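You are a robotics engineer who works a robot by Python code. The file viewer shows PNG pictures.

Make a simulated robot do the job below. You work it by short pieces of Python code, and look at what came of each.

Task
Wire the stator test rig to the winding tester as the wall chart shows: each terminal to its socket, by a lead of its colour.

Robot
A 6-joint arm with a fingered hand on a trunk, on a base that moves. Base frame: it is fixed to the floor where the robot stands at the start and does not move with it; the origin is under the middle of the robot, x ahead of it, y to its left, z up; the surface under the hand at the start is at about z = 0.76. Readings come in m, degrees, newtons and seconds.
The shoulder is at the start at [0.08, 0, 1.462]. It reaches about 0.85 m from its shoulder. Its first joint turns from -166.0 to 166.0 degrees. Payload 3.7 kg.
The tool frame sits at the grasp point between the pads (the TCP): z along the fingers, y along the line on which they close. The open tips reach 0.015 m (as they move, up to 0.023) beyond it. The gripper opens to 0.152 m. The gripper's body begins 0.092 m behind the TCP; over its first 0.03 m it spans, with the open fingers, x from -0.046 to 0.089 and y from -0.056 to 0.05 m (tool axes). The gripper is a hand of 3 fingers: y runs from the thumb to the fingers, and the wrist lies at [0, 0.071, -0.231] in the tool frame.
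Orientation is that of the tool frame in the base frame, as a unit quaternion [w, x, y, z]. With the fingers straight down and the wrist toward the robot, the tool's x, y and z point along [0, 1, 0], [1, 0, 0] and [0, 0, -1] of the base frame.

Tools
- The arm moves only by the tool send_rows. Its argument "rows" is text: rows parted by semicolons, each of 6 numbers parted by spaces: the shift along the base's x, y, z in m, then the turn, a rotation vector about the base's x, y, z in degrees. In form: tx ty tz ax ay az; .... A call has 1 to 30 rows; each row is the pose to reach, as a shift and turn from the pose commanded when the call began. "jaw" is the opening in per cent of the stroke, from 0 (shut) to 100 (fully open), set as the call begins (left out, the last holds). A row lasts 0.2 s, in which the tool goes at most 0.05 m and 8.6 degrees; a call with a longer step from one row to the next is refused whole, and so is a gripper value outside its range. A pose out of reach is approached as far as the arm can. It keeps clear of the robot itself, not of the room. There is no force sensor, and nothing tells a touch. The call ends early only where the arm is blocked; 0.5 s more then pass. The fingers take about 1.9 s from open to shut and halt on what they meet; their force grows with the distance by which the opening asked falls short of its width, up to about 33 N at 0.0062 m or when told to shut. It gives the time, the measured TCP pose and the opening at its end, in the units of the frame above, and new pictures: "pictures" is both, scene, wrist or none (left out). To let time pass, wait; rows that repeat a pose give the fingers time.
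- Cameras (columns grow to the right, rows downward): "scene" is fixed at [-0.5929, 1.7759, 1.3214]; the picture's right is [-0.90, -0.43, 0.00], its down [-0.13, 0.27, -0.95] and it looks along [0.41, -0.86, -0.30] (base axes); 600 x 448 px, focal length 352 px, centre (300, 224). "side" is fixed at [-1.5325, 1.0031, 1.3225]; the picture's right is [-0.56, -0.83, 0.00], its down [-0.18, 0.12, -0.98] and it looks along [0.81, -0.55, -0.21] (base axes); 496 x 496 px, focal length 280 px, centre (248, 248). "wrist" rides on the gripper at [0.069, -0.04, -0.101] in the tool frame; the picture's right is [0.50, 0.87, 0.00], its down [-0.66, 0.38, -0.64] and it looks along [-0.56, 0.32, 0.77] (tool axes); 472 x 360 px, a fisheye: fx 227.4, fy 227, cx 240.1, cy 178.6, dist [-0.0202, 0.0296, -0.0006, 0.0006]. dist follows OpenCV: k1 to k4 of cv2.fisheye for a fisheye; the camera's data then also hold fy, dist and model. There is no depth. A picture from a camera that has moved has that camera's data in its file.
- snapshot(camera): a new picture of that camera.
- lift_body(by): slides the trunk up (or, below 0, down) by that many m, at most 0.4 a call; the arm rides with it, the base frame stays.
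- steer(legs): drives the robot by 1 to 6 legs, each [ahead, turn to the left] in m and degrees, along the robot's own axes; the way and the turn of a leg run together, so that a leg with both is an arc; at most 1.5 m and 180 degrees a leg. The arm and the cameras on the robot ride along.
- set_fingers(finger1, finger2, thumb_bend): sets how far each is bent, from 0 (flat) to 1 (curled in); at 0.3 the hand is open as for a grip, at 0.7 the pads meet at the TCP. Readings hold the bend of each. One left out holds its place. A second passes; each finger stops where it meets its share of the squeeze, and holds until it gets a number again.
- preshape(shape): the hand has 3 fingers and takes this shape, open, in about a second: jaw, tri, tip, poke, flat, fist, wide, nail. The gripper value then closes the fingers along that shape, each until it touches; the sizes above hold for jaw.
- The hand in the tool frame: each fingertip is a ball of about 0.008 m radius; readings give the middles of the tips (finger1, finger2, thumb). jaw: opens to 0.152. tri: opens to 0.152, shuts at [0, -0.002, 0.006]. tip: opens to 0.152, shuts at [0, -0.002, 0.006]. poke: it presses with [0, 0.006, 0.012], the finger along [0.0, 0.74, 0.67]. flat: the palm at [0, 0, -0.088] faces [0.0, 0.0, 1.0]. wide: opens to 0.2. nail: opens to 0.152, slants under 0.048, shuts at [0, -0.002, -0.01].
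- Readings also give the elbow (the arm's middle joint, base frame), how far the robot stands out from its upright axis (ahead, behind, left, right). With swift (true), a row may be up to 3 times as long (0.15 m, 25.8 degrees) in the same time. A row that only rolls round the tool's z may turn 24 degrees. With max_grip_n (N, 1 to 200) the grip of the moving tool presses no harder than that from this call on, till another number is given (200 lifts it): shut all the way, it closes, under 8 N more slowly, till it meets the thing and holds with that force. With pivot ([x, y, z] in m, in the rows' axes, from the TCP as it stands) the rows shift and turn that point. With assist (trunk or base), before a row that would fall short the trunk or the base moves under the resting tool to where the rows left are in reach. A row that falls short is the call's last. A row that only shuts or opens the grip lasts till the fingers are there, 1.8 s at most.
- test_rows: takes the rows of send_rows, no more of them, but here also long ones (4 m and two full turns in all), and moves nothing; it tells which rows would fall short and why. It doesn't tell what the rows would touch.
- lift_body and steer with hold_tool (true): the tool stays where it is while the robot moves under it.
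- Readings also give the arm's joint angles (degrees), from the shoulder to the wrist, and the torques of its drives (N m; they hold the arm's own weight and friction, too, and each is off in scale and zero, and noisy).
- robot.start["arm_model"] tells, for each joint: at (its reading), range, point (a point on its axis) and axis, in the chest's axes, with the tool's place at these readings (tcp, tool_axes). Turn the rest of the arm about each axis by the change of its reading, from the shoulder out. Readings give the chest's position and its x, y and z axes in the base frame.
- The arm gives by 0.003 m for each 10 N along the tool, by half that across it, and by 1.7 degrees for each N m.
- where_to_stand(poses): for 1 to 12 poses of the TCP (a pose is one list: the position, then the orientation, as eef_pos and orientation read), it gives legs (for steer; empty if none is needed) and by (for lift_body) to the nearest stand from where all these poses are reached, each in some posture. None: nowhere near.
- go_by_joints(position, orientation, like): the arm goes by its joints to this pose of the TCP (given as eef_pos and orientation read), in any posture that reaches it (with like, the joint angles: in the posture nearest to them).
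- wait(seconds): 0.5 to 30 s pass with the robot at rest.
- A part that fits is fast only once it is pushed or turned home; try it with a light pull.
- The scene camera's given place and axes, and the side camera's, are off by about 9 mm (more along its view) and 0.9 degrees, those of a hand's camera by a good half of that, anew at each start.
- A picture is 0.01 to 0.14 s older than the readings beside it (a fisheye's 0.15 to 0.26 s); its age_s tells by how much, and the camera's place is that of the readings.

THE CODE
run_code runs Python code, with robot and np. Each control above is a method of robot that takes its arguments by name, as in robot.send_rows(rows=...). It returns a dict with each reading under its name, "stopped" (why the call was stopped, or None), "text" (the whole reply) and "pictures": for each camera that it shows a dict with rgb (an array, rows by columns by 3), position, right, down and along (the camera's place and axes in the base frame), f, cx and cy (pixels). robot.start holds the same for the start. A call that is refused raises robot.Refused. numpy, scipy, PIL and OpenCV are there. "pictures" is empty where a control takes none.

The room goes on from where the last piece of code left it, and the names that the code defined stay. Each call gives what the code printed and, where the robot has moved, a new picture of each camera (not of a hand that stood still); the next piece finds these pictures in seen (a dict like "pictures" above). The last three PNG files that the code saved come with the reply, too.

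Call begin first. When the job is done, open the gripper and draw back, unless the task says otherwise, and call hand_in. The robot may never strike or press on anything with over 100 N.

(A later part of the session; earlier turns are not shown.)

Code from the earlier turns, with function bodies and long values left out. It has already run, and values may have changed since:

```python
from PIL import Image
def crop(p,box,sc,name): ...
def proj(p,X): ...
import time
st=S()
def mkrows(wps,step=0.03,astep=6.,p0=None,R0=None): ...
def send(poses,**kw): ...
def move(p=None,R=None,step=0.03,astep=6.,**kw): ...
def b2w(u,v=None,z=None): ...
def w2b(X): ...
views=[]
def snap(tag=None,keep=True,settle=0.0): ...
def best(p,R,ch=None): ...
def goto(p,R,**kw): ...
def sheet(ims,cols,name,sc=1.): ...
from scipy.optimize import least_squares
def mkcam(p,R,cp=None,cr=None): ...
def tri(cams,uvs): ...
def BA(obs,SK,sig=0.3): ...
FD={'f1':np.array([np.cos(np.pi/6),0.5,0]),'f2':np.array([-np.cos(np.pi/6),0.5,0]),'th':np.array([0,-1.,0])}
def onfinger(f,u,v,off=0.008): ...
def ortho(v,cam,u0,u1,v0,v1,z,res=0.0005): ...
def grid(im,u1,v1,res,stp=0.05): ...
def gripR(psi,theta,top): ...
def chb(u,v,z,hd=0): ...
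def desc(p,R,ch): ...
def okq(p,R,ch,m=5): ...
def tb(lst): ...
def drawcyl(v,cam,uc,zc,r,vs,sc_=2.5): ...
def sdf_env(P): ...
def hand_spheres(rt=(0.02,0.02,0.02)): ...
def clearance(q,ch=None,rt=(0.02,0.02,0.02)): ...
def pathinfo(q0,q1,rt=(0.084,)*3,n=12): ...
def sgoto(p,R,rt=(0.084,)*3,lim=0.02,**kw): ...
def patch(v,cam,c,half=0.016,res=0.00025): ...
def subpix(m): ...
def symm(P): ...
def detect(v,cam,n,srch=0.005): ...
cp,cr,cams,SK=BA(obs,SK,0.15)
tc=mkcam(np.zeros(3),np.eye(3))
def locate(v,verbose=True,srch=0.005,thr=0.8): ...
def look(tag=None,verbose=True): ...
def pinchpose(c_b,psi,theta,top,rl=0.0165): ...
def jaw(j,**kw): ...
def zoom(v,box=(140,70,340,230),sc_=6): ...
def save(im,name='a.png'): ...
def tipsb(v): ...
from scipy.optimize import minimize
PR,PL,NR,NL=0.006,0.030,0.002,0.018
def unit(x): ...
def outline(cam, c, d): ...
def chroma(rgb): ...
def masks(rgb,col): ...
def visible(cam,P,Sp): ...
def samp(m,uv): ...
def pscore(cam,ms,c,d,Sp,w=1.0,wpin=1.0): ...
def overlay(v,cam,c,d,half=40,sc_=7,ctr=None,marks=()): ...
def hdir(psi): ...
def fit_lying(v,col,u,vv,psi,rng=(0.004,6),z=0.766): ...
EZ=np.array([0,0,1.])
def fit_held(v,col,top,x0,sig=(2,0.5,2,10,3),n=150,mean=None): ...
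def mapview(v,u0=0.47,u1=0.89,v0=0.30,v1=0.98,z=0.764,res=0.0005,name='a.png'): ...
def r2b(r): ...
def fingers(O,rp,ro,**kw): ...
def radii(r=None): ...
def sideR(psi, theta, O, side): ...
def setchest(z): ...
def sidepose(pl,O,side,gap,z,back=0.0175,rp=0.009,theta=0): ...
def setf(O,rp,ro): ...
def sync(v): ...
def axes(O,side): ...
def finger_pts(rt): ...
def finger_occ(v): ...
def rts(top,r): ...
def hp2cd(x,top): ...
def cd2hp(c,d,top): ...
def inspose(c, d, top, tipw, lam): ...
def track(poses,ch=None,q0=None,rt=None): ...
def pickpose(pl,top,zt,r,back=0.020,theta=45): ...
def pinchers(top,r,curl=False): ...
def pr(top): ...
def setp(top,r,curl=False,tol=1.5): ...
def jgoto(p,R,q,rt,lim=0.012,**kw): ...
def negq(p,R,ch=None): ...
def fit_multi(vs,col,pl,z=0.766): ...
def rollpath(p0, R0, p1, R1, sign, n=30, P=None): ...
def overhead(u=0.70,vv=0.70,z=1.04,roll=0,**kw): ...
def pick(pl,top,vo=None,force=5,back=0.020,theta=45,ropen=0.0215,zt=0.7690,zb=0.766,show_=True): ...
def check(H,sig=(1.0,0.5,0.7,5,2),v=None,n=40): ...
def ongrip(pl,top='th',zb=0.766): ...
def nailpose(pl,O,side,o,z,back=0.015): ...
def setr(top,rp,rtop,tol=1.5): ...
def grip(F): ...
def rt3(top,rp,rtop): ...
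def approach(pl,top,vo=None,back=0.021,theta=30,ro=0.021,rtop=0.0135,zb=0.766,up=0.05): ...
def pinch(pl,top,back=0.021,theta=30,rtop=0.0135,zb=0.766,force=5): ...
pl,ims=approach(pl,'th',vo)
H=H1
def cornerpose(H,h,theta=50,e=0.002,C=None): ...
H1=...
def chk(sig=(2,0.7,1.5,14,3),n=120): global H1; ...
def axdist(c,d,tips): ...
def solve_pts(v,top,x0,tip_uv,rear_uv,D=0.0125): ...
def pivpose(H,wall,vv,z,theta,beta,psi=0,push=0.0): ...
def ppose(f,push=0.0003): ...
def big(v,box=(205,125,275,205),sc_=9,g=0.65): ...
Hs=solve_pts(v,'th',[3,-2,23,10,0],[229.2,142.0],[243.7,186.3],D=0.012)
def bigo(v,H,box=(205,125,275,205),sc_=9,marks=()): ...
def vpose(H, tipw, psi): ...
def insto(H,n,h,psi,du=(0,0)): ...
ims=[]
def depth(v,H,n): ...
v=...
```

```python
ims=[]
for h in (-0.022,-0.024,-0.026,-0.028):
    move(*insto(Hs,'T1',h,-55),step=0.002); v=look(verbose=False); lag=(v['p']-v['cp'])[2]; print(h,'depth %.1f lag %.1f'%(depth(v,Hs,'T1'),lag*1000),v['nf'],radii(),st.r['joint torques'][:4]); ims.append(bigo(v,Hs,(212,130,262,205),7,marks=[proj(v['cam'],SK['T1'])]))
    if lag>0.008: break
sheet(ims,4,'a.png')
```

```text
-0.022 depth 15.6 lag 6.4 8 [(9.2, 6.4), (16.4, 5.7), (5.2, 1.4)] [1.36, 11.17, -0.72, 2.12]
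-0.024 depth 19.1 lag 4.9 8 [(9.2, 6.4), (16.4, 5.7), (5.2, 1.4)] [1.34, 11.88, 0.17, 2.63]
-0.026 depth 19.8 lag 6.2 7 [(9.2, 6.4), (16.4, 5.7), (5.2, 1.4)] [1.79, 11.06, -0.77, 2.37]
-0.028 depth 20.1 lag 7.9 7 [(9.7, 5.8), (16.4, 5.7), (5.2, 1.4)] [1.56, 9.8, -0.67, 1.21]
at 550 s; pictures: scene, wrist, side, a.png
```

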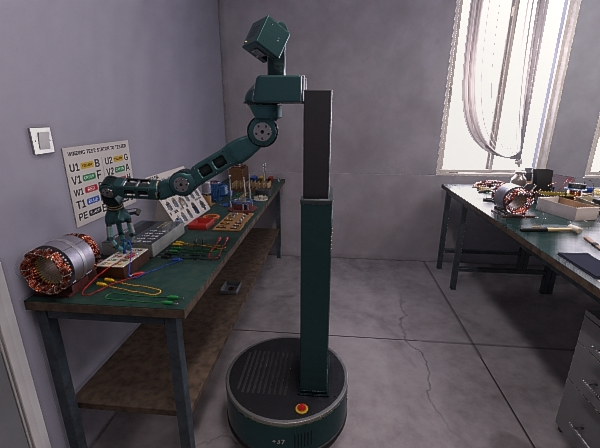

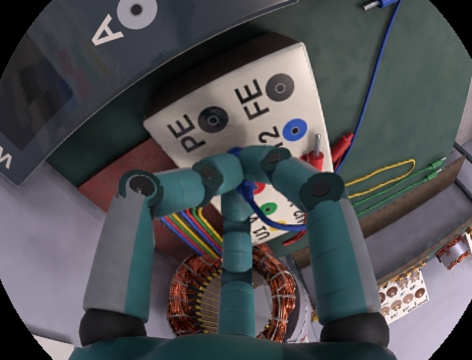

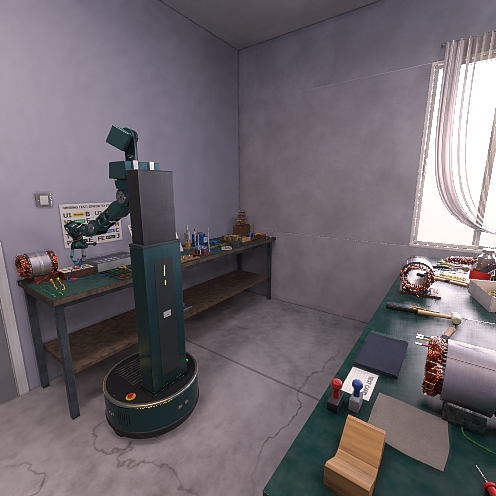

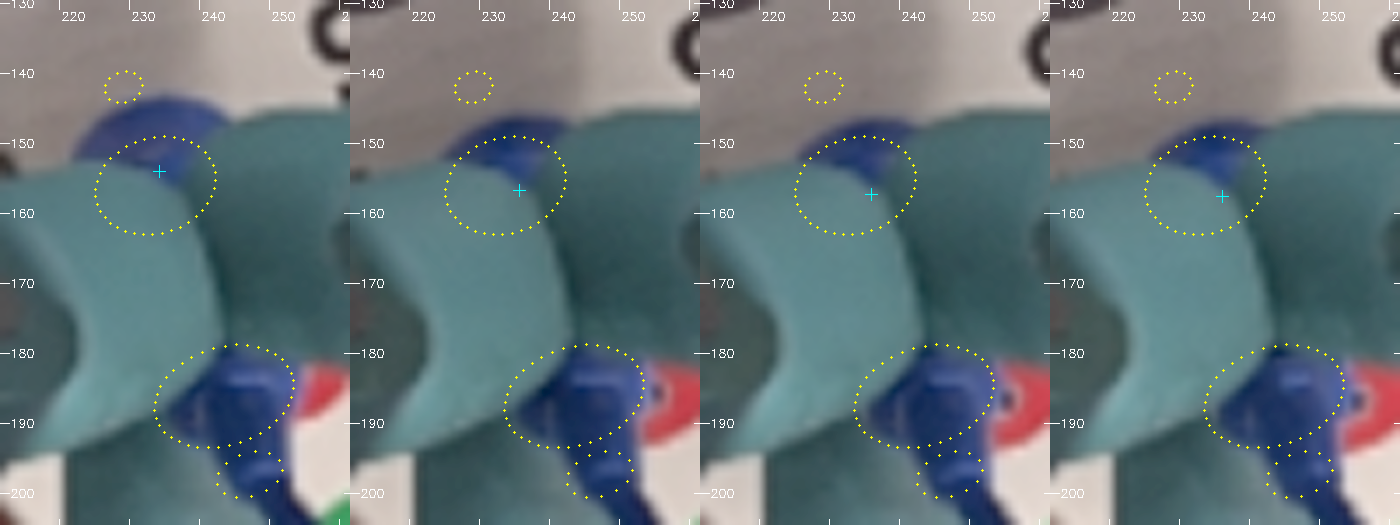

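```python
for h in (-0.018,-0.0155,-0.018):
    move(*insto(Hs,'T1',h,-55),step=0.003); v=look(verbose=False); print(h,'depth %.1f lag %.1f'%(depth(v,Hs,'T1'),(v['p']-v['cp'])[2]*1000),st.r['joint torques'][1])
jaw(22,max_grip_n=200); v1=look(); print(radii())
move(st.p+[0,0,0.03],step=0.01); jaw(70); move(st.p+b2w(-0.02,0,0.08),step=0.02); v2=look()
def drawplug(v,n,lift=0.0,half=45,sc_=5):
    return overlay(v,v['cam'],SK[n]+[0,0,lift],-EZ,half,sc_,ctr=proj(v['cam'],SK[n]+[0,0,0.015]))
save(np.hstack([drawplug(v1,'T1'),drawplug(v2,'T1')]))
```

```text
-0.018 depth 18.7 lag -0.7 16.29
-0.0155 depth 18.4 lag -2.9 18.83
-0.018 depth 18.4 lag -0.4 17.17
loc n=6 med px 0.05 true-cmd mm [ 0.2 -0.1 -0.4] deg [ 0.01 -0.3   0.35] true-read [ 1.2 -0.1 -0.7]
[(24.9, 6.0), (25.5, 6.3), (24.7, 6.2)]
loc n=16 med px 0.03 true-cmd mm [ 0.2 -1.1  0.1] deg [ 0.05 -0.29  0.35] true-read [ 0.4 -0.5  0.4]
at 561 s; pictures: scene, wrist, side, a.png
```

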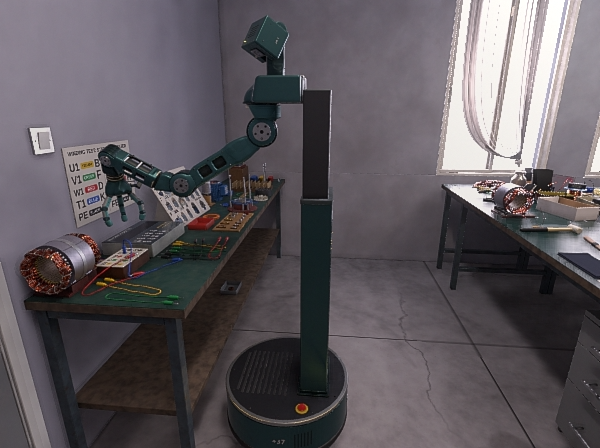

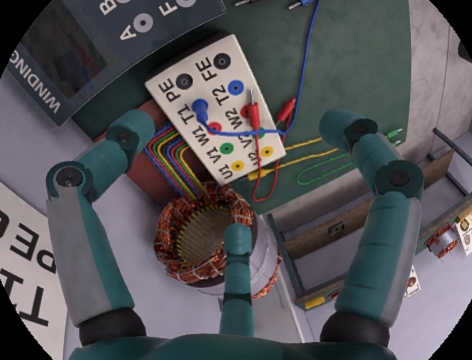

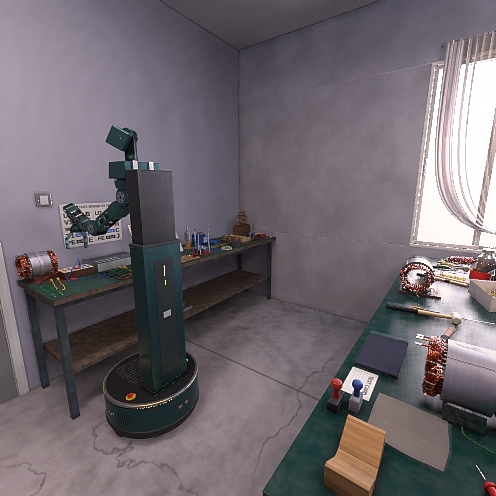

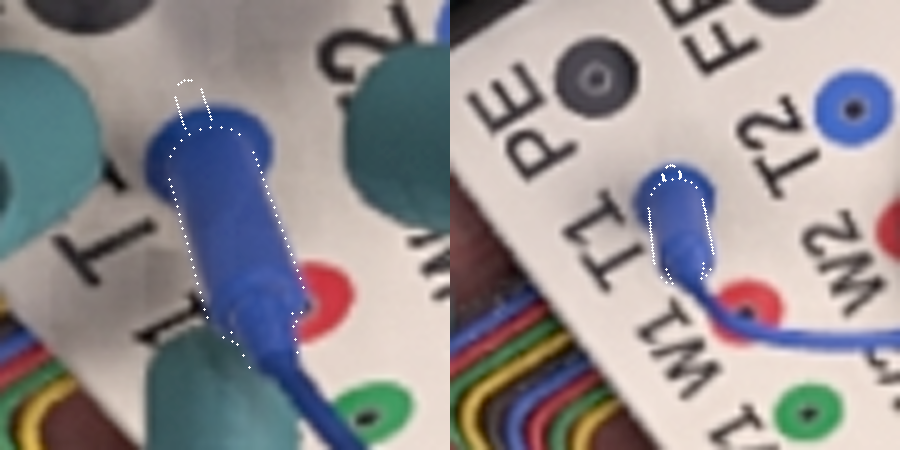

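```python
jaw(100); move(st.p+b2w(-0.05,0,0.03)); setchest(1.32)
vo=overhead(0.70,0.70,1.10,0); mapview(vo,v0=0.40)
crop(robot.snapshot(camera='scene')['pictures']['scene'],(70,215,230,310),7,'b.png')
```

```text
loc n=31 med px 0.03 true-cmd mm [ 0.2 -0.5  0.7] deg [-0.08  0.05 -0.26] true-read [-0.3 -1.4  0.2]
at 575 s; pictures: scene, wrist, side, a.png, b.png
```

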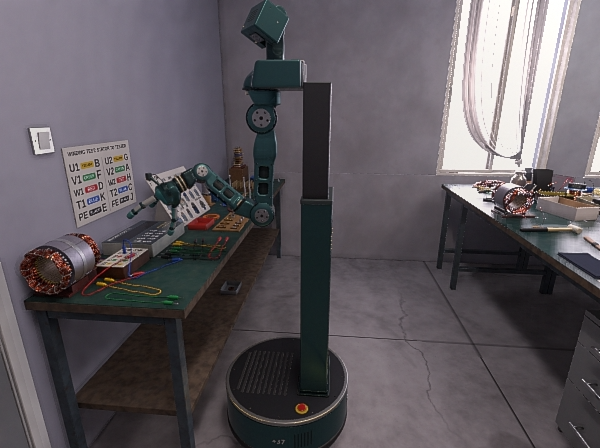

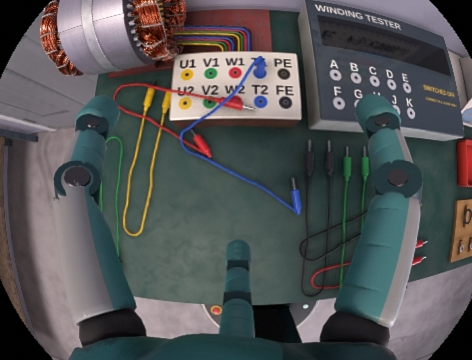

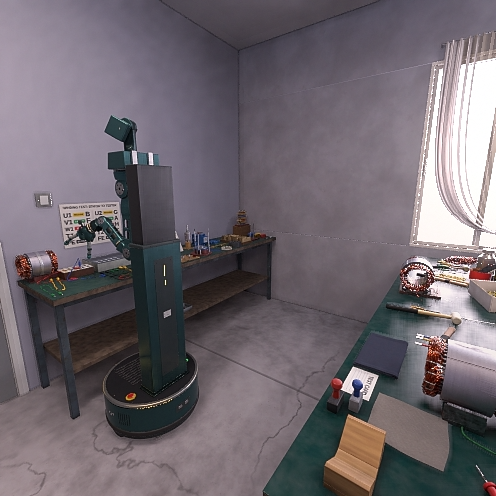

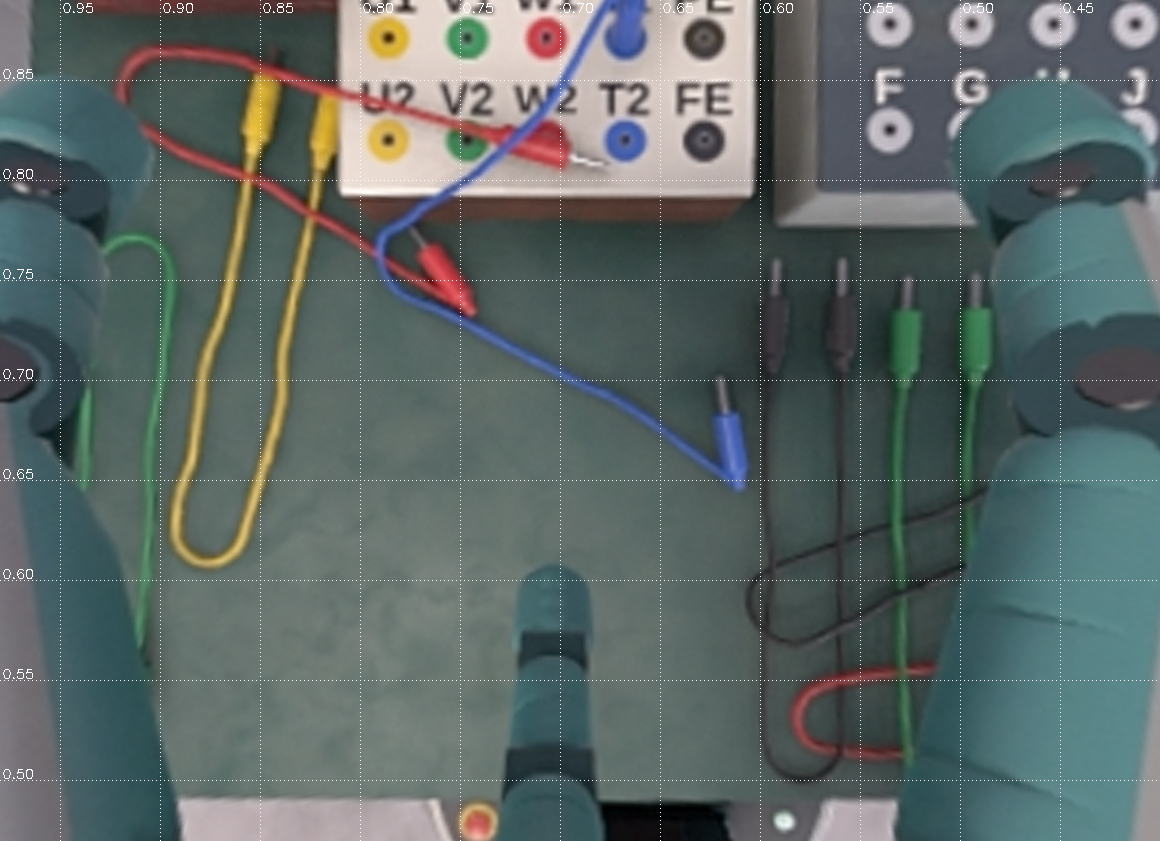

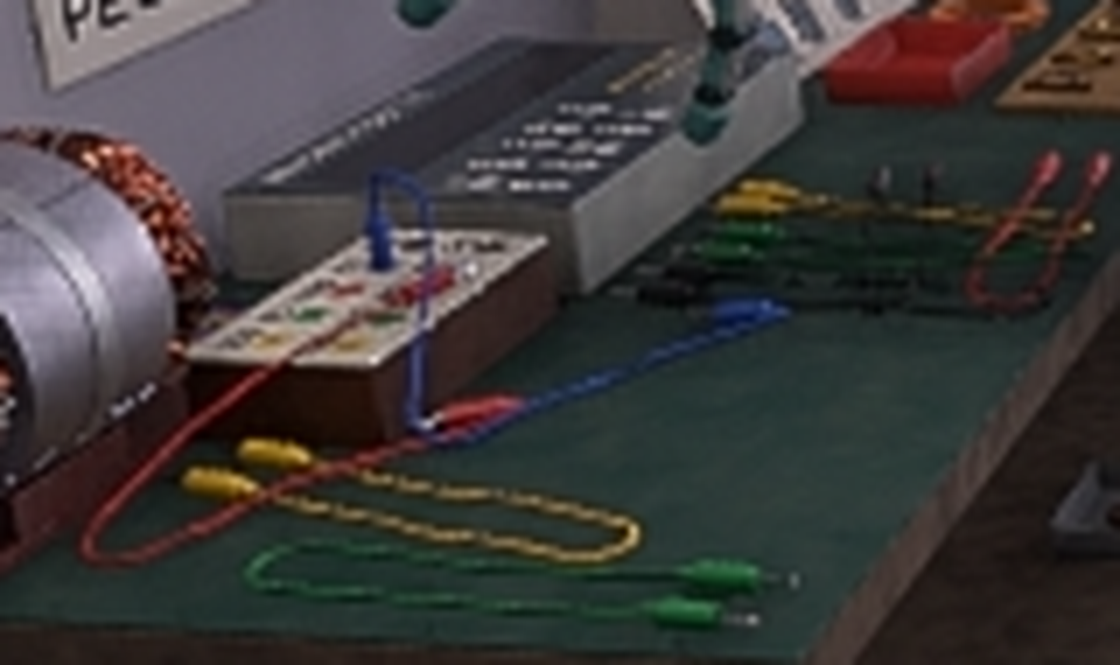

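```python
_masks=masks
def masks(rgb,col):
    m,g=_masks(rgb,col); a,b,x=chroma(rgb); ramp=lambda t,lo,hi:np.clip((t-lo)/(hi-lo),0,1)
    if col=='blue': m=ramp(b,0.22,0.75).astype(np.float32)
    return m,g
def fit_cage(v,col,top,x0,sig=(2.5,2.5,1.2,10,7),n=250,D=0.0118):
    ms=masks(v['rgb'],col); Sp=finger_occ(v); Sp[:,3]-=0.0003; x0=np.array(x0,float); sig=np.array(sig,float); tips=np.array(v['tips'])
    def f(x,w):
        c,d,P=hp2cd(x,top)
        return -pscore(tc,ms,c,d,Sp,w)+0.5*(((x-x0)/sig)**2).sum()+0.5*(((axdist(c,d,tips)-D)/0.0008)**2).sum()
    def g(x):
        c,d,P=hp2cd(np.r_[x,x0[2:]],top); return (axdist(c,d,tips)-D)*1000
    xc=np.r_[least_squares(g,x0[:2]).x,x0[2:]]; x0[:2]=xc[:2]
    rg=np.random.default_rng(0); c=[xc]+[xc+rg.normal(size=5)*[0.7,0.7,1.0,sig[3]*0.8,sig[4]*0.8] for i in range(n)]; c.sort(key=lambda x:f(x,2.5)); bs=[]
    for x in c[:4]:
        for w in(2.5,1.2): o=minimize(f,x,args=(w,),method='Nelder-Mead',options=dict(initial_simplex=x+np.vstack([np.zeros(5),np.diag([.6,.6,.8,2,1.5])]),xatol=0.03,fatol=0.02)); x=o.x
        bs.append((o.fun,x))
    sc_,x=min(bs,key=lambda t:t[0]); c,d,P=hp2cd(x,top)
    return dict(x=x,c=c,d=d,P=P,tip=c+d*NL,score=-sc_,col=col,top=top)
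print(Hs['x'].round(1),(Hs['tip']*1000).round(1))
for vv_ in [x for x in views if abs(np.array(x['tips'])[2,2]-0.002)<1e-4][:3]:
    t0=time.time(); Hf=fit_cage(vv_,'blue','th',[2,0,23,5,0]); print(Hf['x'].round(1),(Hf['tip']*1000).round(1),round(Hf['score'],1),round(time.time()-t0,1))
vo=overhead(0.62,0.46,1.02,-25); mapview(vo,u0=0.47,u1=0.80,v0=0.28,v1=0.66,res=0.00033)
```

```text
[ 1.1 -2.8 23.5 12.1 -3.9] [-5.7 -3.3 46.3]
[ 1.1 -2.8 23.2 13.5 -1.9] [-4.2 -4.2 45.8] 21.6 3.4
[ 0.7 -2.5 23.7 11.5  0.9] [-1.9 -2.5 46.7] 11.0 3.3
[ 1.2 -2.5 24.3 15.8 -0.3] [-2.7 -6.1 46.4] 25.6 2.8
loc n=21 med px 0.03 true-cmd mm [-0.1  0.4  1. ] deg [ 0.11 -0.38  0.2 ] true-read [0.  0.5 0.2]
at 578 s; pictures: scene, wrist, side, a.png
```

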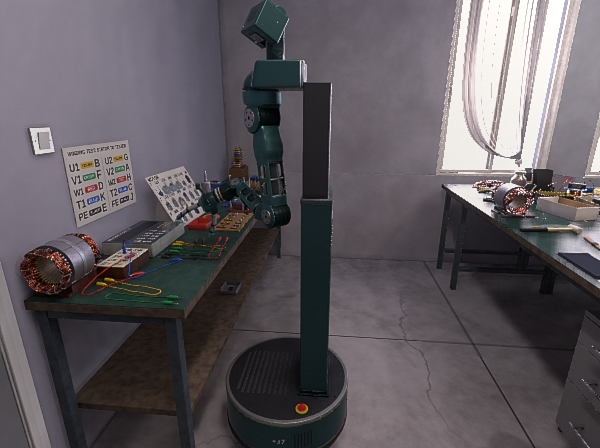

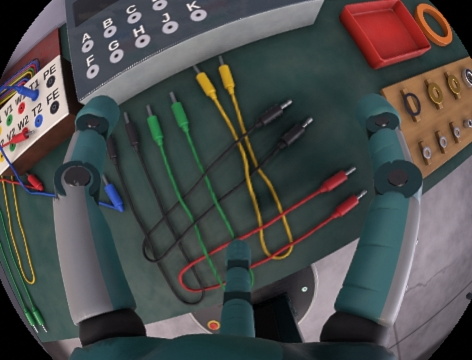

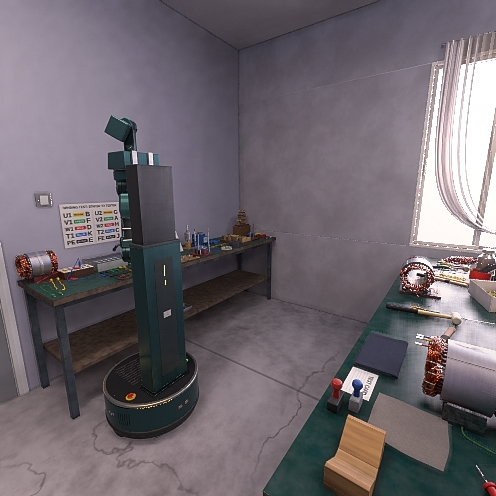

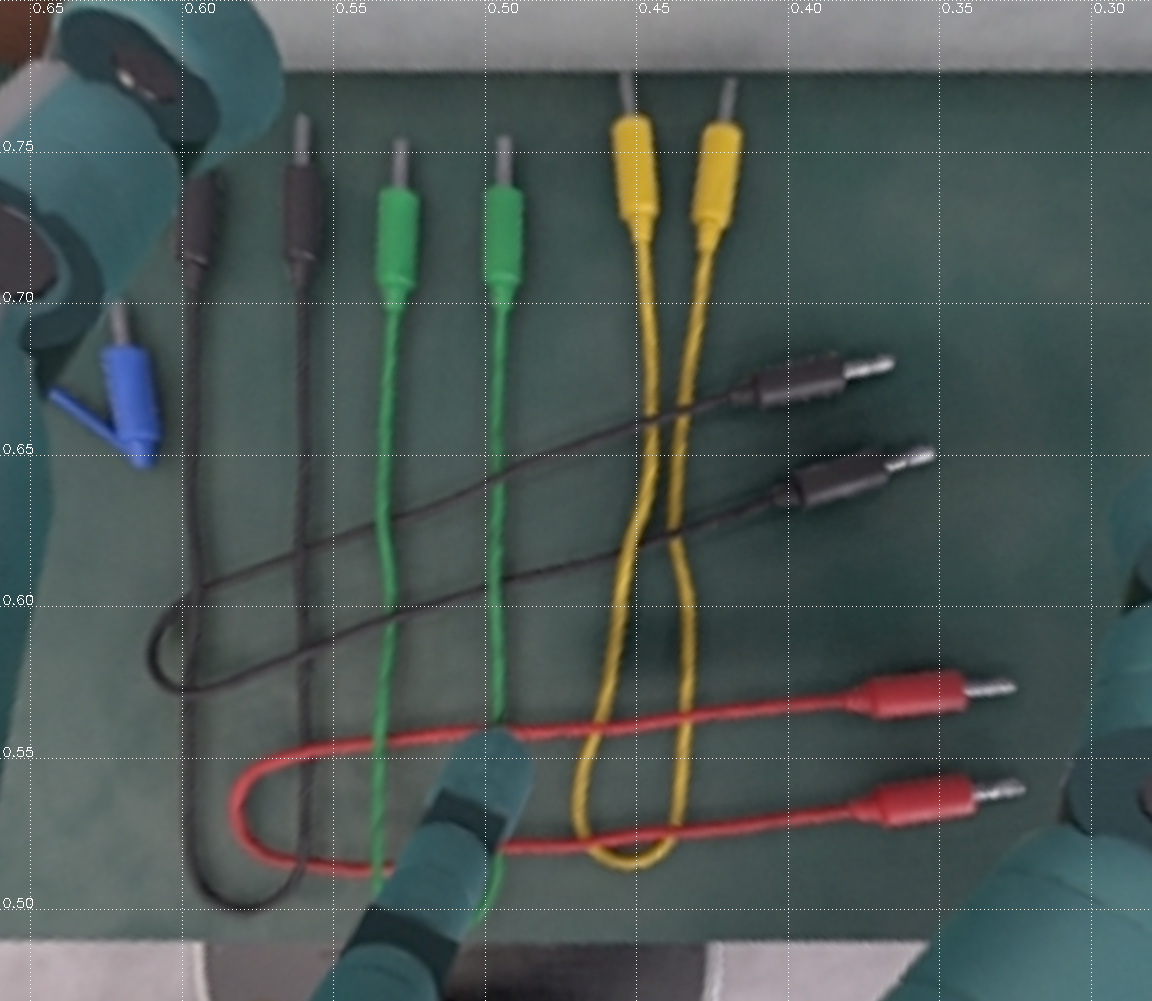

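```python
import inspect
vo=look()
mapview(vo,u0=0.47,u1=0.90,v0=0.25,v1=0.80,z=0.764,res=0.0005,name='a.png')
save(Image.fromarray(vo['rgb']).resize((944,720),Image.LANCZOS),'b.png')
```

```text
loc n=21 med px 0.03 true-cmd mm [-0.   0.1 -0.1] deg [-0.    0.01  0.  ] true-read [-0.   0.4  0.3]
at 578 s; pictures: scene, wrist, side, a.png, b.png
```

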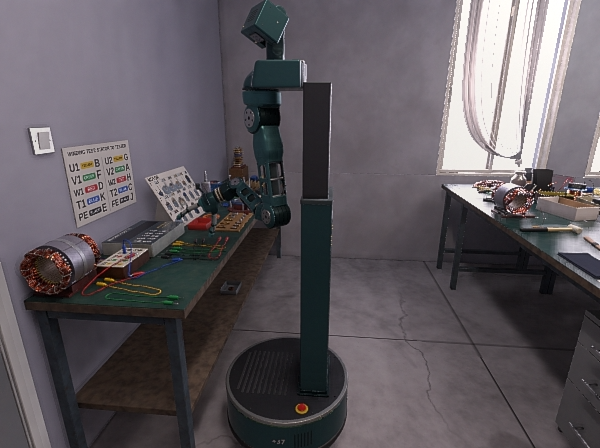

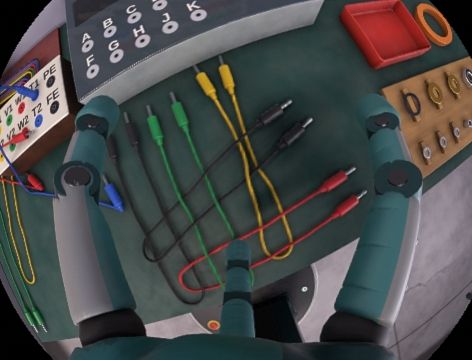

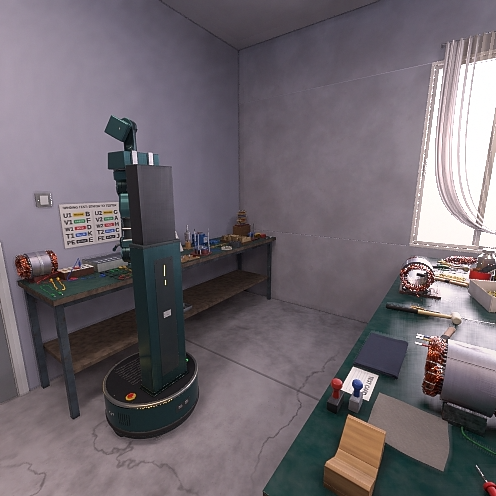

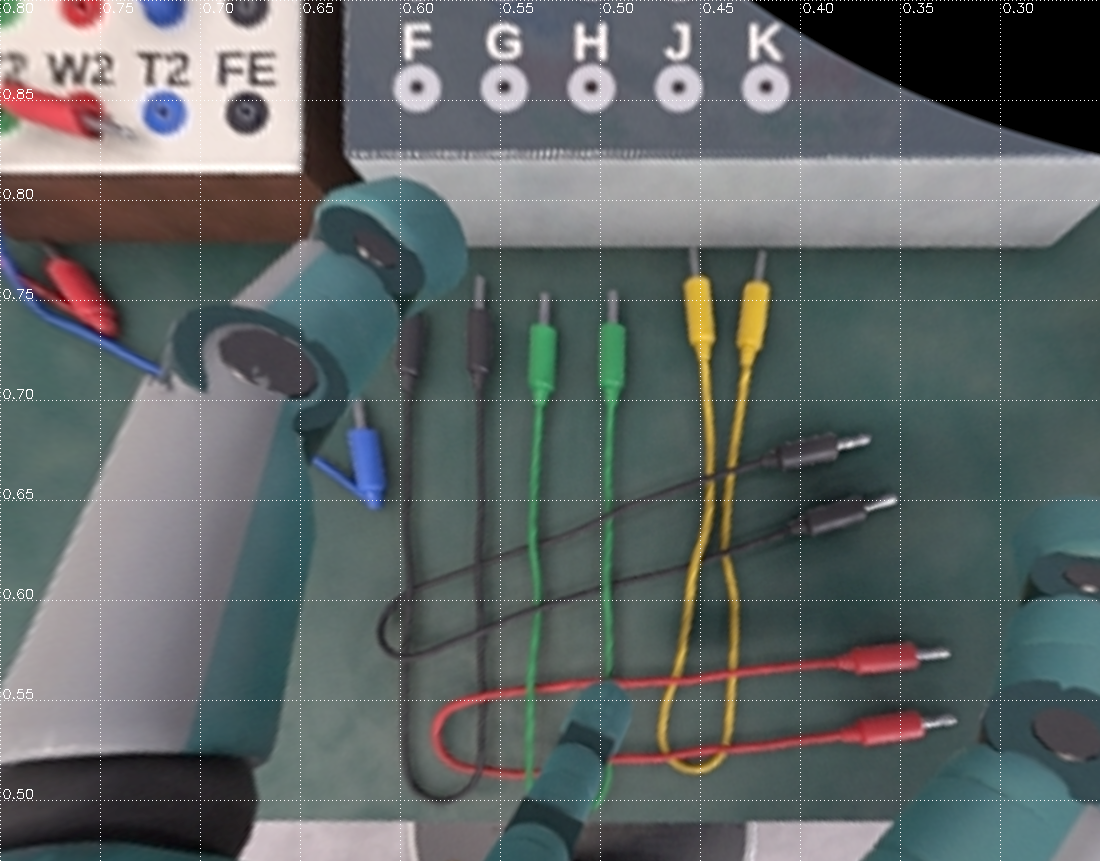

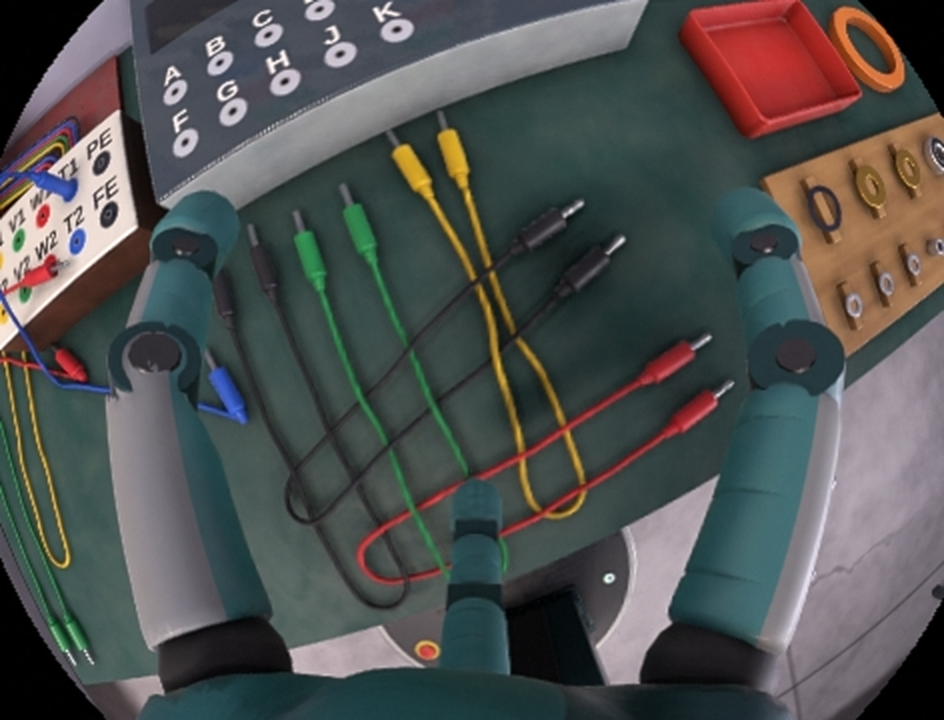

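```python
vA=overhead(0.60,0.52,0.93,roll=0)
im1=grid(ortho(vA,vA['cam'],0.49,0.70,0.40,0.63,0.763,0.00022),0.70,0.63,0.00022)
save(255*(im1/255.)**0.6,'a.png')
```

```text
Traceback (most recent call last):
  File "code83", line 1, in <module>
    vA=overhead(0.60,0.52,0.93,roll=0)
  File "code44", line 4, in overhead
    p,R=campose([u,vv,z],roll); jgoto(p,R,negq(p,R),(0.084,)*3,lim=0.02); v=look(); sync(v); return v
                                ~~~~~^^^^^^^^^^^^^^^^^^^^^^^^^^^^^^^^^^^
  File "code39", line 14, in jgoto
    if min(x[0] for x in pi.values())<lim: raise RuntimeError('clearance %s'%pi)
                                           ^^^^^^^^^^^^^^^^^^^^^^^^^^^^^^^^^^^^^
RuntimeError: clearance {'arm': (0.151, 'table'), 'fing': (-0.029, 'table'), 'body': (0.084, 'table')}
at 578 s; pictures: none, as the robot has not moved
```

```python
vA=overhead(0.54,0.53,0.99,roll=0)
im1=grid(ortho(vA,vA['cam'],0.49,0.70,0.40,0.63,0.763,0.00022),0.70,0.63,0.00022)
save(255*(im1/255.)**0.6,'a.png')
```

```text
loc n=0  true-cmd mm [ 1.2  0.4 -1.2] deg [-0.29 -0.04 -0.13] true-read [0. 0. 0.]
at 580 s; pictures: scene, wrist, side, a.png
```

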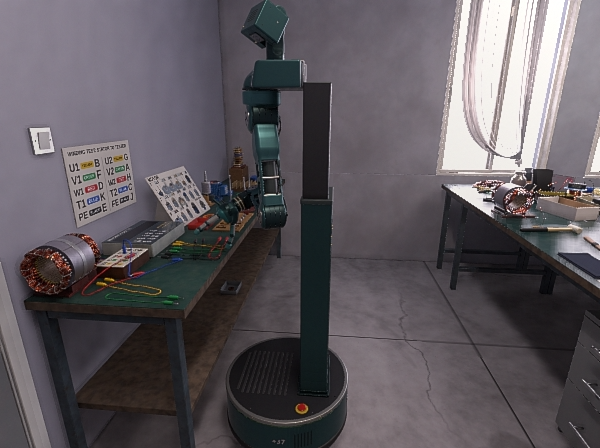

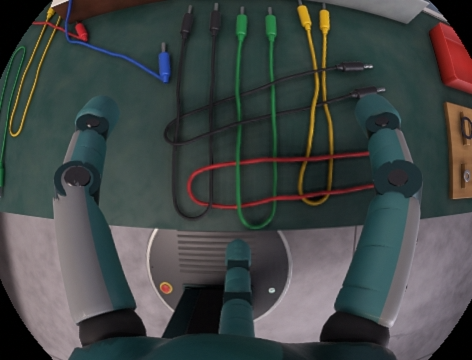

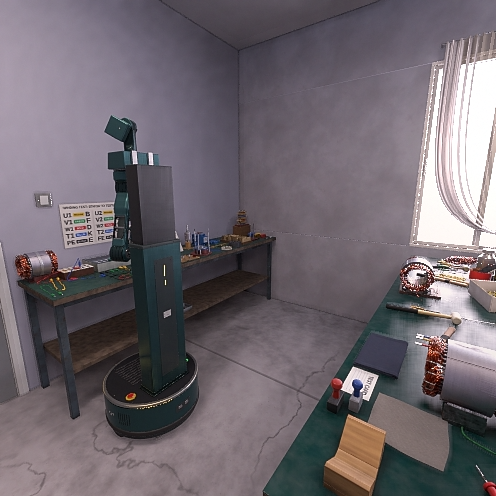

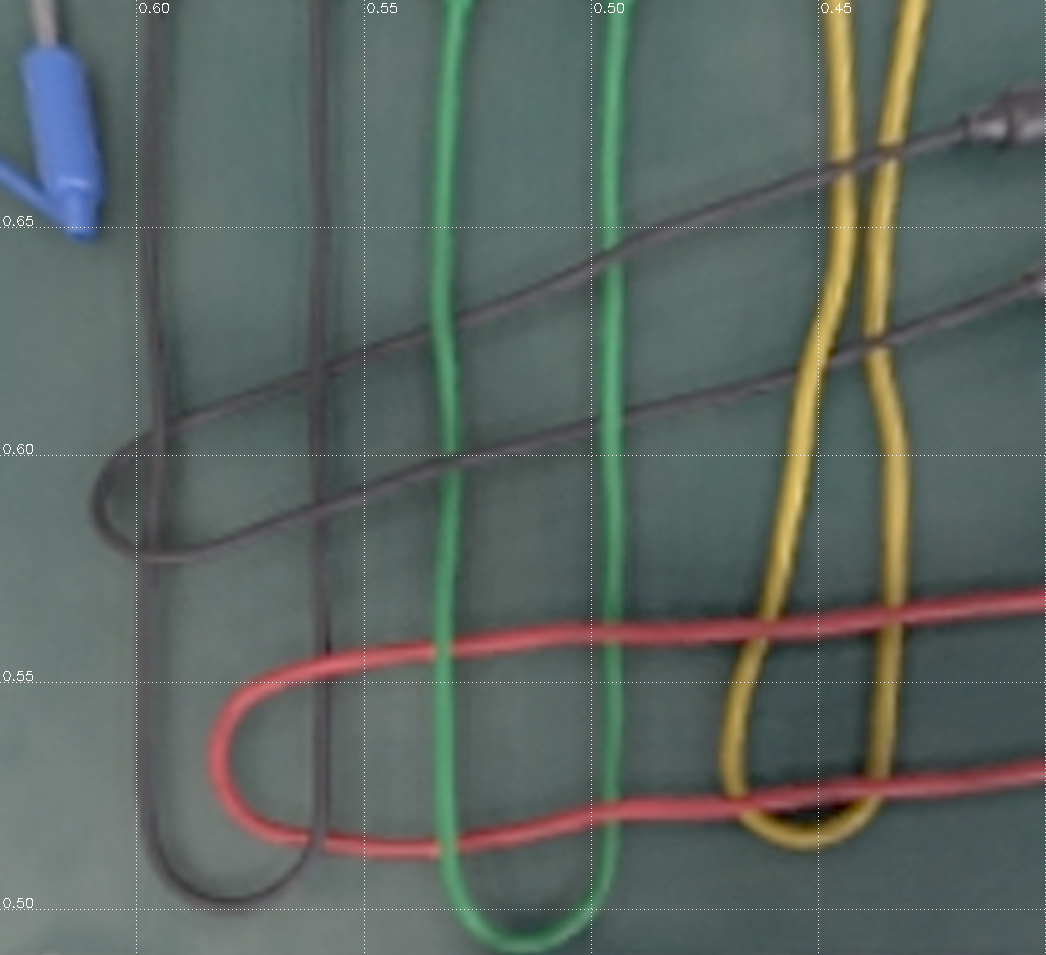

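```python
import linecache
ks=[k for k in linecache.cache if k.startswith('code')]
ks.sort(key=lambda s:int(s[4:]))
print(ks[-25:])
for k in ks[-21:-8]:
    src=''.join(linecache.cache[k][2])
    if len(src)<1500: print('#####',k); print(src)
```

```text
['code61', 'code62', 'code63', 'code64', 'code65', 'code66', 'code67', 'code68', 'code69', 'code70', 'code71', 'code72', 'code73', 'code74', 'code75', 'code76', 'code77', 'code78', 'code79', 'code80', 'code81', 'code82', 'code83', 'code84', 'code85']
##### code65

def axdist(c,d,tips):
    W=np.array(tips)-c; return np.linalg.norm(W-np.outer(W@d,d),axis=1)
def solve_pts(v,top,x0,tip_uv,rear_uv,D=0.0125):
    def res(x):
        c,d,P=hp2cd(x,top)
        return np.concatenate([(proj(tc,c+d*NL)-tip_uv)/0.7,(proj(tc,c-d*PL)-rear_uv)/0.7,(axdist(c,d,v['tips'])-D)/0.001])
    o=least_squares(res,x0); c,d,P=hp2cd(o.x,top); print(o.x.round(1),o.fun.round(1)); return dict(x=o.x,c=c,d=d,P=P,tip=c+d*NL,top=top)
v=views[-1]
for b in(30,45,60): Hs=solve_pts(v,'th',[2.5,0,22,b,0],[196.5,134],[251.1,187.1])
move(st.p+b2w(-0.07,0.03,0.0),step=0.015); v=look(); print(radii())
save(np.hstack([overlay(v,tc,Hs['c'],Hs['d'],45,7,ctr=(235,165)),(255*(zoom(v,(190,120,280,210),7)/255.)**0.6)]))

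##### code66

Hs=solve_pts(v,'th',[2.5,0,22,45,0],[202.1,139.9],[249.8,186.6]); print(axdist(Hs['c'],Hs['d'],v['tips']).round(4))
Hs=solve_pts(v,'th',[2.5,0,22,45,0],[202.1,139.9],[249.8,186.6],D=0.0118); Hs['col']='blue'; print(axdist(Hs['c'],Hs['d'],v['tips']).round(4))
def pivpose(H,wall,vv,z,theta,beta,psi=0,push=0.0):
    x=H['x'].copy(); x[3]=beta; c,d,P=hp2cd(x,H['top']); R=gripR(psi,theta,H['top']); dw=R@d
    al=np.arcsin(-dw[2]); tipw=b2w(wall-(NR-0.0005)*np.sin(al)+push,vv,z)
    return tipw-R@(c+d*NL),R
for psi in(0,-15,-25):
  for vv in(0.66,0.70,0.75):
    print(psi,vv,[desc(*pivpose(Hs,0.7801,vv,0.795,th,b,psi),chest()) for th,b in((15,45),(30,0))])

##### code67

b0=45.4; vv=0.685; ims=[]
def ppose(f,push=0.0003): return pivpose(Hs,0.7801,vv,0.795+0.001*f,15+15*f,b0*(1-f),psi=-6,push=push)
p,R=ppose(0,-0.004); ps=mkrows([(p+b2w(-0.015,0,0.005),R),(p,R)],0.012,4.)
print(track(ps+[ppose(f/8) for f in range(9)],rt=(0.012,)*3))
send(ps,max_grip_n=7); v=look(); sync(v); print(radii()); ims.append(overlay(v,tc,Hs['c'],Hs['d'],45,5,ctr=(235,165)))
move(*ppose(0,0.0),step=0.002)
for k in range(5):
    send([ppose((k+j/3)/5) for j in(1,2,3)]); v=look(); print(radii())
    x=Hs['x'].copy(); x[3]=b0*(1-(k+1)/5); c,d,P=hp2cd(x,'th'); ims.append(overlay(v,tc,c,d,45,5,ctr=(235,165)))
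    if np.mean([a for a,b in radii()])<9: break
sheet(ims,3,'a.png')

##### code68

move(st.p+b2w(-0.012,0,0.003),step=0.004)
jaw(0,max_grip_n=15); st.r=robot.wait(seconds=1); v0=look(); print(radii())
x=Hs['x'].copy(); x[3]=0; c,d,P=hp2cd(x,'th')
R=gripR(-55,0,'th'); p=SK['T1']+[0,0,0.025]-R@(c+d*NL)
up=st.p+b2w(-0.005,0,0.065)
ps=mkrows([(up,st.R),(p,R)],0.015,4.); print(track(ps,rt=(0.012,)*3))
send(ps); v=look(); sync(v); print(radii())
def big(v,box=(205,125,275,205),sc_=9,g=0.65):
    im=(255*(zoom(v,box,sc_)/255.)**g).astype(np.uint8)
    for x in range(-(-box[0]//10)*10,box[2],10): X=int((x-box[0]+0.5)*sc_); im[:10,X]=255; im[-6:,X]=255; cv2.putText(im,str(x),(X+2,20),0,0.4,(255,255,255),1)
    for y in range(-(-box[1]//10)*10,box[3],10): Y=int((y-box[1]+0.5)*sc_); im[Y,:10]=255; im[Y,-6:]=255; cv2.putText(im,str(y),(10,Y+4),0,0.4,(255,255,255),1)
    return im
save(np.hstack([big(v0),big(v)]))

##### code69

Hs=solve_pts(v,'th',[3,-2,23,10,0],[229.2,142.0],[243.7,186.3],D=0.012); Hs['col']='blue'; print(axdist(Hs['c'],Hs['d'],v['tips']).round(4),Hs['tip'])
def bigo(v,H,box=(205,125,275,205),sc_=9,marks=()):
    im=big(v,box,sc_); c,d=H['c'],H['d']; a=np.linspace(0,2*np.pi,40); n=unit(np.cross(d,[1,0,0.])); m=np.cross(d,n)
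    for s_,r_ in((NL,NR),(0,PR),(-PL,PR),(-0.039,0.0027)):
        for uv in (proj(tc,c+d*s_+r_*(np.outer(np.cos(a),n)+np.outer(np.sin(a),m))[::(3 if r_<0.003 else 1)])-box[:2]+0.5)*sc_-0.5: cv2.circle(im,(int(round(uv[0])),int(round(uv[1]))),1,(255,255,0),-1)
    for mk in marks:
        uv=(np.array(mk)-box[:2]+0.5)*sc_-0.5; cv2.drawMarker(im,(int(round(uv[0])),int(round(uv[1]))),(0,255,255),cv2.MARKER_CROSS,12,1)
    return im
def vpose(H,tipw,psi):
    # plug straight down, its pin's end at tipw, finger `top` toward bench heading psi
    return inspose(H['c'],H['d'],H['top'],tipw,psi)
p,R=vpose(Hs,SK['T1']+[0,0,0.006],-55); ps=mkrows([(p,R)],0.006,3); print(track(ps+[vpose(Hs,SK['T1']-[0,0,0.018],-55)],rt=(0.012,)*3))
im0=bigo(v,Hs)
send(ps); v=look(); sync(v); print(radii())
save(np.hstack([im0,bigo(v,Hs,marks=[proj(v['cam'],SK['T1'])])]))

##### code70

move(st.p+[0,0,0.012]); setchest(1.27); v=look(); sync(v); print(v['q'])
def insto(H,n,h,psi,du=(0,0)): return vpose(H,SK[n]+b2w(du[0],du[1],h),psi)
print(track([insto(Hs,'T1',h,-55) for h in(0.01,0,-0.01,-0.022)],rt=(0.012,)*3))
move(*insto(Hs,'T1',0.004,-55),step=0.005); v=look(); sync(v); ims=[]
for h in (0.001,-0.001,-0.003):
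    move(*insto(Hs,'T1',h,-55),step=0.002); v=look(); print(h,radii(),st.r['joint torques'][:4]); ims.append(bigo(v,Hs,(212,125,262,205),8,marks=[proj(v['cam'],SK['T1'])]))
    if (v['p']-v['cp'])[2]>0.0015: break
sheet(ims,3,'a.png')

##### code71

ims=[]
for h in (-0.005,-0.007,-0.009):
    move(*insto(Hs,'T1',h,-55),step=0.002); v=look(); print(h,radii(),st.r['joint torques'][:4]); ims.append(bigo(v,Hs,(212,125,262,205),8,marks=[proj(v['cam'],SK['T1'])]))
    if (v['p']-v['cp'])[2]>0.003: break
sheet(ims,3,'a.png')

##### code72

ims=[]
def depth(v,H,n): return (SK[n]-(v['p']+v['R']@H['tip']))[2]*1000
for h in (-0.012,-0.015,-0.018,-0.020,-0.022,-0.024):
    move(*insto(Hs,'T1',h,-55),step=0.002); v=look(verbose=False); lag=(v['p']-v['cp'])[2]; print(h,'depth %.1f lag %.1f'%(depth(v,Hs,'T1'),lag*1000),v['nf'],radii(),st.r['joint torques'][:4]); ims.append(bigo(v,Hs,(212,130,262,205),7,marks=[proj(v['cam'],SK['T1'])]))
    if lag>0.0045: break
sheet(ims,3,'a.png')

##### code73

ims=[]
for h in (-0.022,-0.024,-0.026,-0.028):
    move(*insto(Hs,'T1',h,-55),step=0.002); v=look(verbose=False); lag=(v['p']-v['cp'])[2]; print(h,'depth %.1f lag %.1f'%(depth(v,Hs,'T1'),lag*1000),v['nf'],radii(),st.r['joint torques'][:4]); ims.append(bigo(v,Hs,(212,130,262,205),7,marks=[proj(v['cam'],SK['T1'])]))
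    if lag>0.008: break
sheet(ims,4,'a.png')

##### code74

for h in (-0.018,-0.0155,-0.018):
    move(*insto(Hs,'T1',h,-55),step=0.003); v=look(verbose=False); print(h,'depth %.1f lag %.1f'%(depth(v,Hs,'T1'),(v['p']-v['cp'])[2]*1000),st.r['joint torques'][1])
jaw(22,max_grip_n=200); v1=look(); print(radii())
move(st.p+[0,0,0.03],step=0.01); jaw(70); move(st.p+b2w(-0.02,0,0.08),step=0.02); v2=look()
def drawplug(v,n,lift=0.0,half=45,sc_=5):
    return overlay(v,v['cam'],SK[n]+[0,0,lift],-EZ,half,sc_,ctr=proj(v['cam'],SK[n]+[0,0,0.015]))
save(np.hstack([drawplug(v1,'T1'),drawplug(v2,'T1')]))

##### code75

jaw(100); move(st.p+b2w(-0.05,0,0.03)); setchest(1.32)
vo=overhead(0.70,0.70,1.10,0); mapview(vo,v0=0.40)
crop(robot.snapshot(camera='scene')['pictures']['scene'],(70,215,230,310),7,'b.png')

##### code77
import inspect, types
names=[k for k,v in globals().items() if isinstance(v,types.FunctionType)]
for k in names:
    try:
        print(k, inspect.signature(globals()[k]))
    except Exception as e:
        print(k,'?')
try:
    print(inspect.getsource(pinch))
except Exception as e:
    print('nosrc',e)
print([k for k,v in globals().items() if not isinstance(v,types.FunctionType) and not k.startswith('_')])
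at 580 s; pictures: none, as the robot has not moved
```

```python
def tippose(Xb,R,f='f2'):
    loc=np.array(st.r['fingertips'][list(FD).index(f)]); return b2w(np.array(Xb,float))-R@loc,R
def sweep(path,psi=0,tilt=40,f='f2',z=0.7705,zh=0.82,step=0.004):
    # one fingertip (lowest, on the side opposite to psi) goes down at path[0], slides along path, and rises
    R=gripR(psi+180,-tilt,f); rt=tuple(x[0]/1000 for x in radii())
    p0,_=tippose([*path[0],zh],R,f); q=negq(p0,R); assert q is not None,'no ik'
    dn=mkrows([tippose([*path[0],z+0.014],R,f)],0.012,p0=p0,R0=R)
    tr=track(dn+[tippose([*x,z],R,f) for x in path],q0=q,rt=rt); print(tr); assert tr and tr['margin']>1.5 and tr['jump']<25
    jgoto(p0,R,q,rt); send(dn); v=look(); 
    if v['nf']>=4: sync(v)
    else: st.p=v['p'].copy(); st.R=v['R'].copy()
    send(mkrows([tippose([*x,z],R,f) for x in path],step,3))
    v=look(); move(st.p+[0,0,zh-z],step=0.012); return v
move(st.p+[0,0,0.06])
v=sweep([(0.744,0.4365),(0.744,0.416),(0.744,0.426)],zh=0.83)
vo=overhead(0.70,0.50,1.03,0)
mapview(vo,u0=0.60,u1=0.86,v0=0.30,v1=0.68,res=0.0004)
```

```text
{'margin': np.float64(35.4), 'jump': np.float64(3.7), 'q': array([ 37.,  19.,   0.,  73.,  66., -76.,  62.]), 'cl': {'arm': (0.143, 'mchart'), 'fing': (0.001, 'table'), 'body': (0.066, 'tester')}}
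loc n=18 med px 0.03 true-cmd mm [ 0.1  0.2 -1.2] deg [-0.2   0.19  0.01] true-read [ 1.1 -0.5 -0.5]
loc n=17 med px 0.04 true-cmd mm [ 0.6  0.1 -0.3] deg [0.3  0.11 0.01] true-read [-0.5 -0.5 -1.7]
loc n=31 med px 0.02 true-cmd mm [0.3 0.4 1.1] deg [-0.05  0.05 -0.13] true-read [-1.1 -0.3  0.5]
at 592 s; pictures: scene, wrist, side, a.png
```

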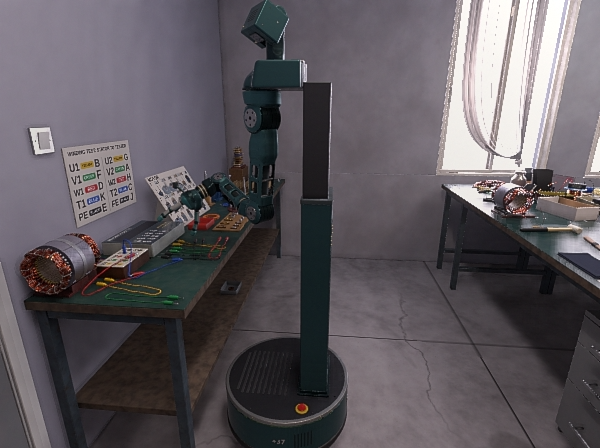

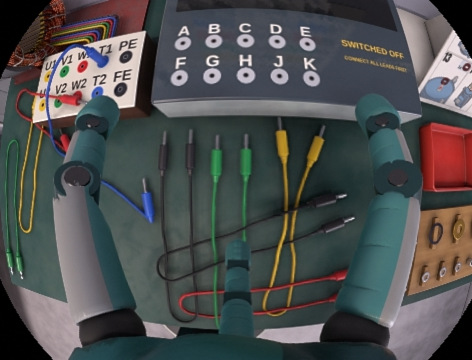

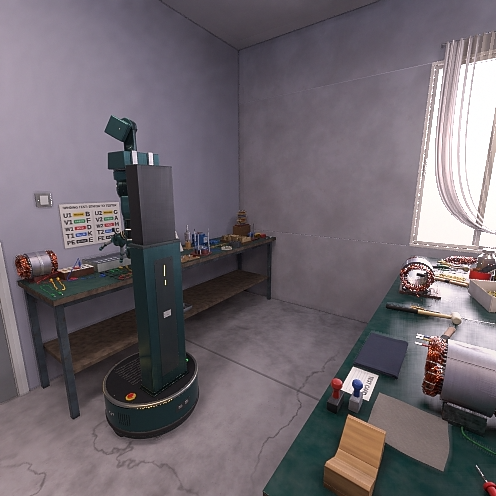

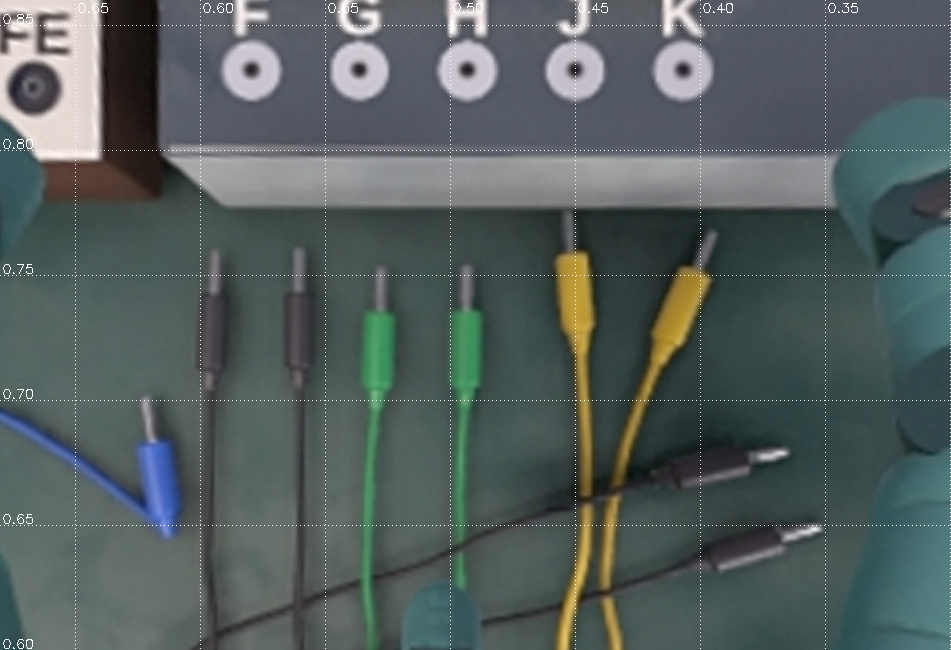

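```python
def approach(pl,top,vo=None,back=0.021,theta=30,ro=0.021,rtop=0.0135,zb=0.766,up=0.06,rth=0.026,q=None):
    col=pl['col']; dz=zb-0.766; rt=rt3(top,ro,rth)
    p,R=pickpose(pl,top,0.787+dz,ro,back,theta); ph=p+[0,0,up]
    qh=negq(ph,R) if q is None else q; assert qh is not None,'no ik'
    ps=mkrows([(p,R)],0.012,p0=ph,R0=R); tr=track(ps+[pickpose(pl,top,0.775+dz,ro,back,theta)],q0=qh,rt=rt); print(tr)
    assert tr and tr['margin']>1.5 and tr['jump']<25 and min(x[0] for x in tr['cl'].values())>-0.001,tr
    grip(200); setr(top,ro,rth)
    jgoto(ph,R,qh,rt); send(ps)
    v=look(verbose=False); sync(v); pl=fit_multi(([vo] if vo else [])+[v],col,pl,zb); print('plug',pl['b'].round(4),round(pl['psi'],1),round(pl['score']),'nf',v['nf'])
    ims=[overlay(v,v['cam'],pl['c'],pl['d'],45,4)]
    move(*pickpose(pl,top,0.777+dz,ro,back,theta),step=0.008,astep=3); v=look(verbose=False); sync(v)
    move(*pickpose(pl,top,0.7712+dz,ro,back,theta),step=0.004)
    v=look(); ims+=[overlay(v,v['cam'],pl['c'],pl['d'],45,4)]
    return pl,ims
def stageA(col,u,vv,psi,rng=(0.005,8),top='th',**kw):
    global pl,H,H1,ims
    pl=fit_lying(vo,col,u,vv,psi,rng=rng); print('fit',pl['b'].round(4),round(pl['psi'],1),round(pl['score']))
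    im0=overlay(vo,vo['cam'],pl['c'],pl['d'],45,4)
    pl,ims=approach(pl,top,vo,**kw)
    H,im=pinch(pl,top); ims.append(im)
    move(st.p+[0,0,0.012],step=0.004); H1,v=check(H); ims.append(overlay(v,tc,H1['c'],H1['d'],45,4)); sheet(ims,4,'a.png'); H=H1
stageA('yellow',0.751,0.402,-25)
```

```text
fit [0.7509 0.4033 0.766 ] -25.4 46
Traceback (most recent call last):
  File "code88", line 22, in <module>
    stageA('yellow',0.751,0.402,-25)
    ~~~~~~^^^^^^^^^^^^^^^^^^^^^^^^^^
  File "code88", line 19, in stageA
    pl,ims=approach(pl,top,vo,**kw)
           ~~~~~~~~^^^^^^^^^^^^^^^^
  File "code88", line 4, in approach
    qh=negq(ph,R) if q is None else q; assert qh is not None,'no ik'
                                              ^^^^^^^^^^^^^^
AssertionError: no ik
at 592 s; pictures: none, as the robot has not moved
```

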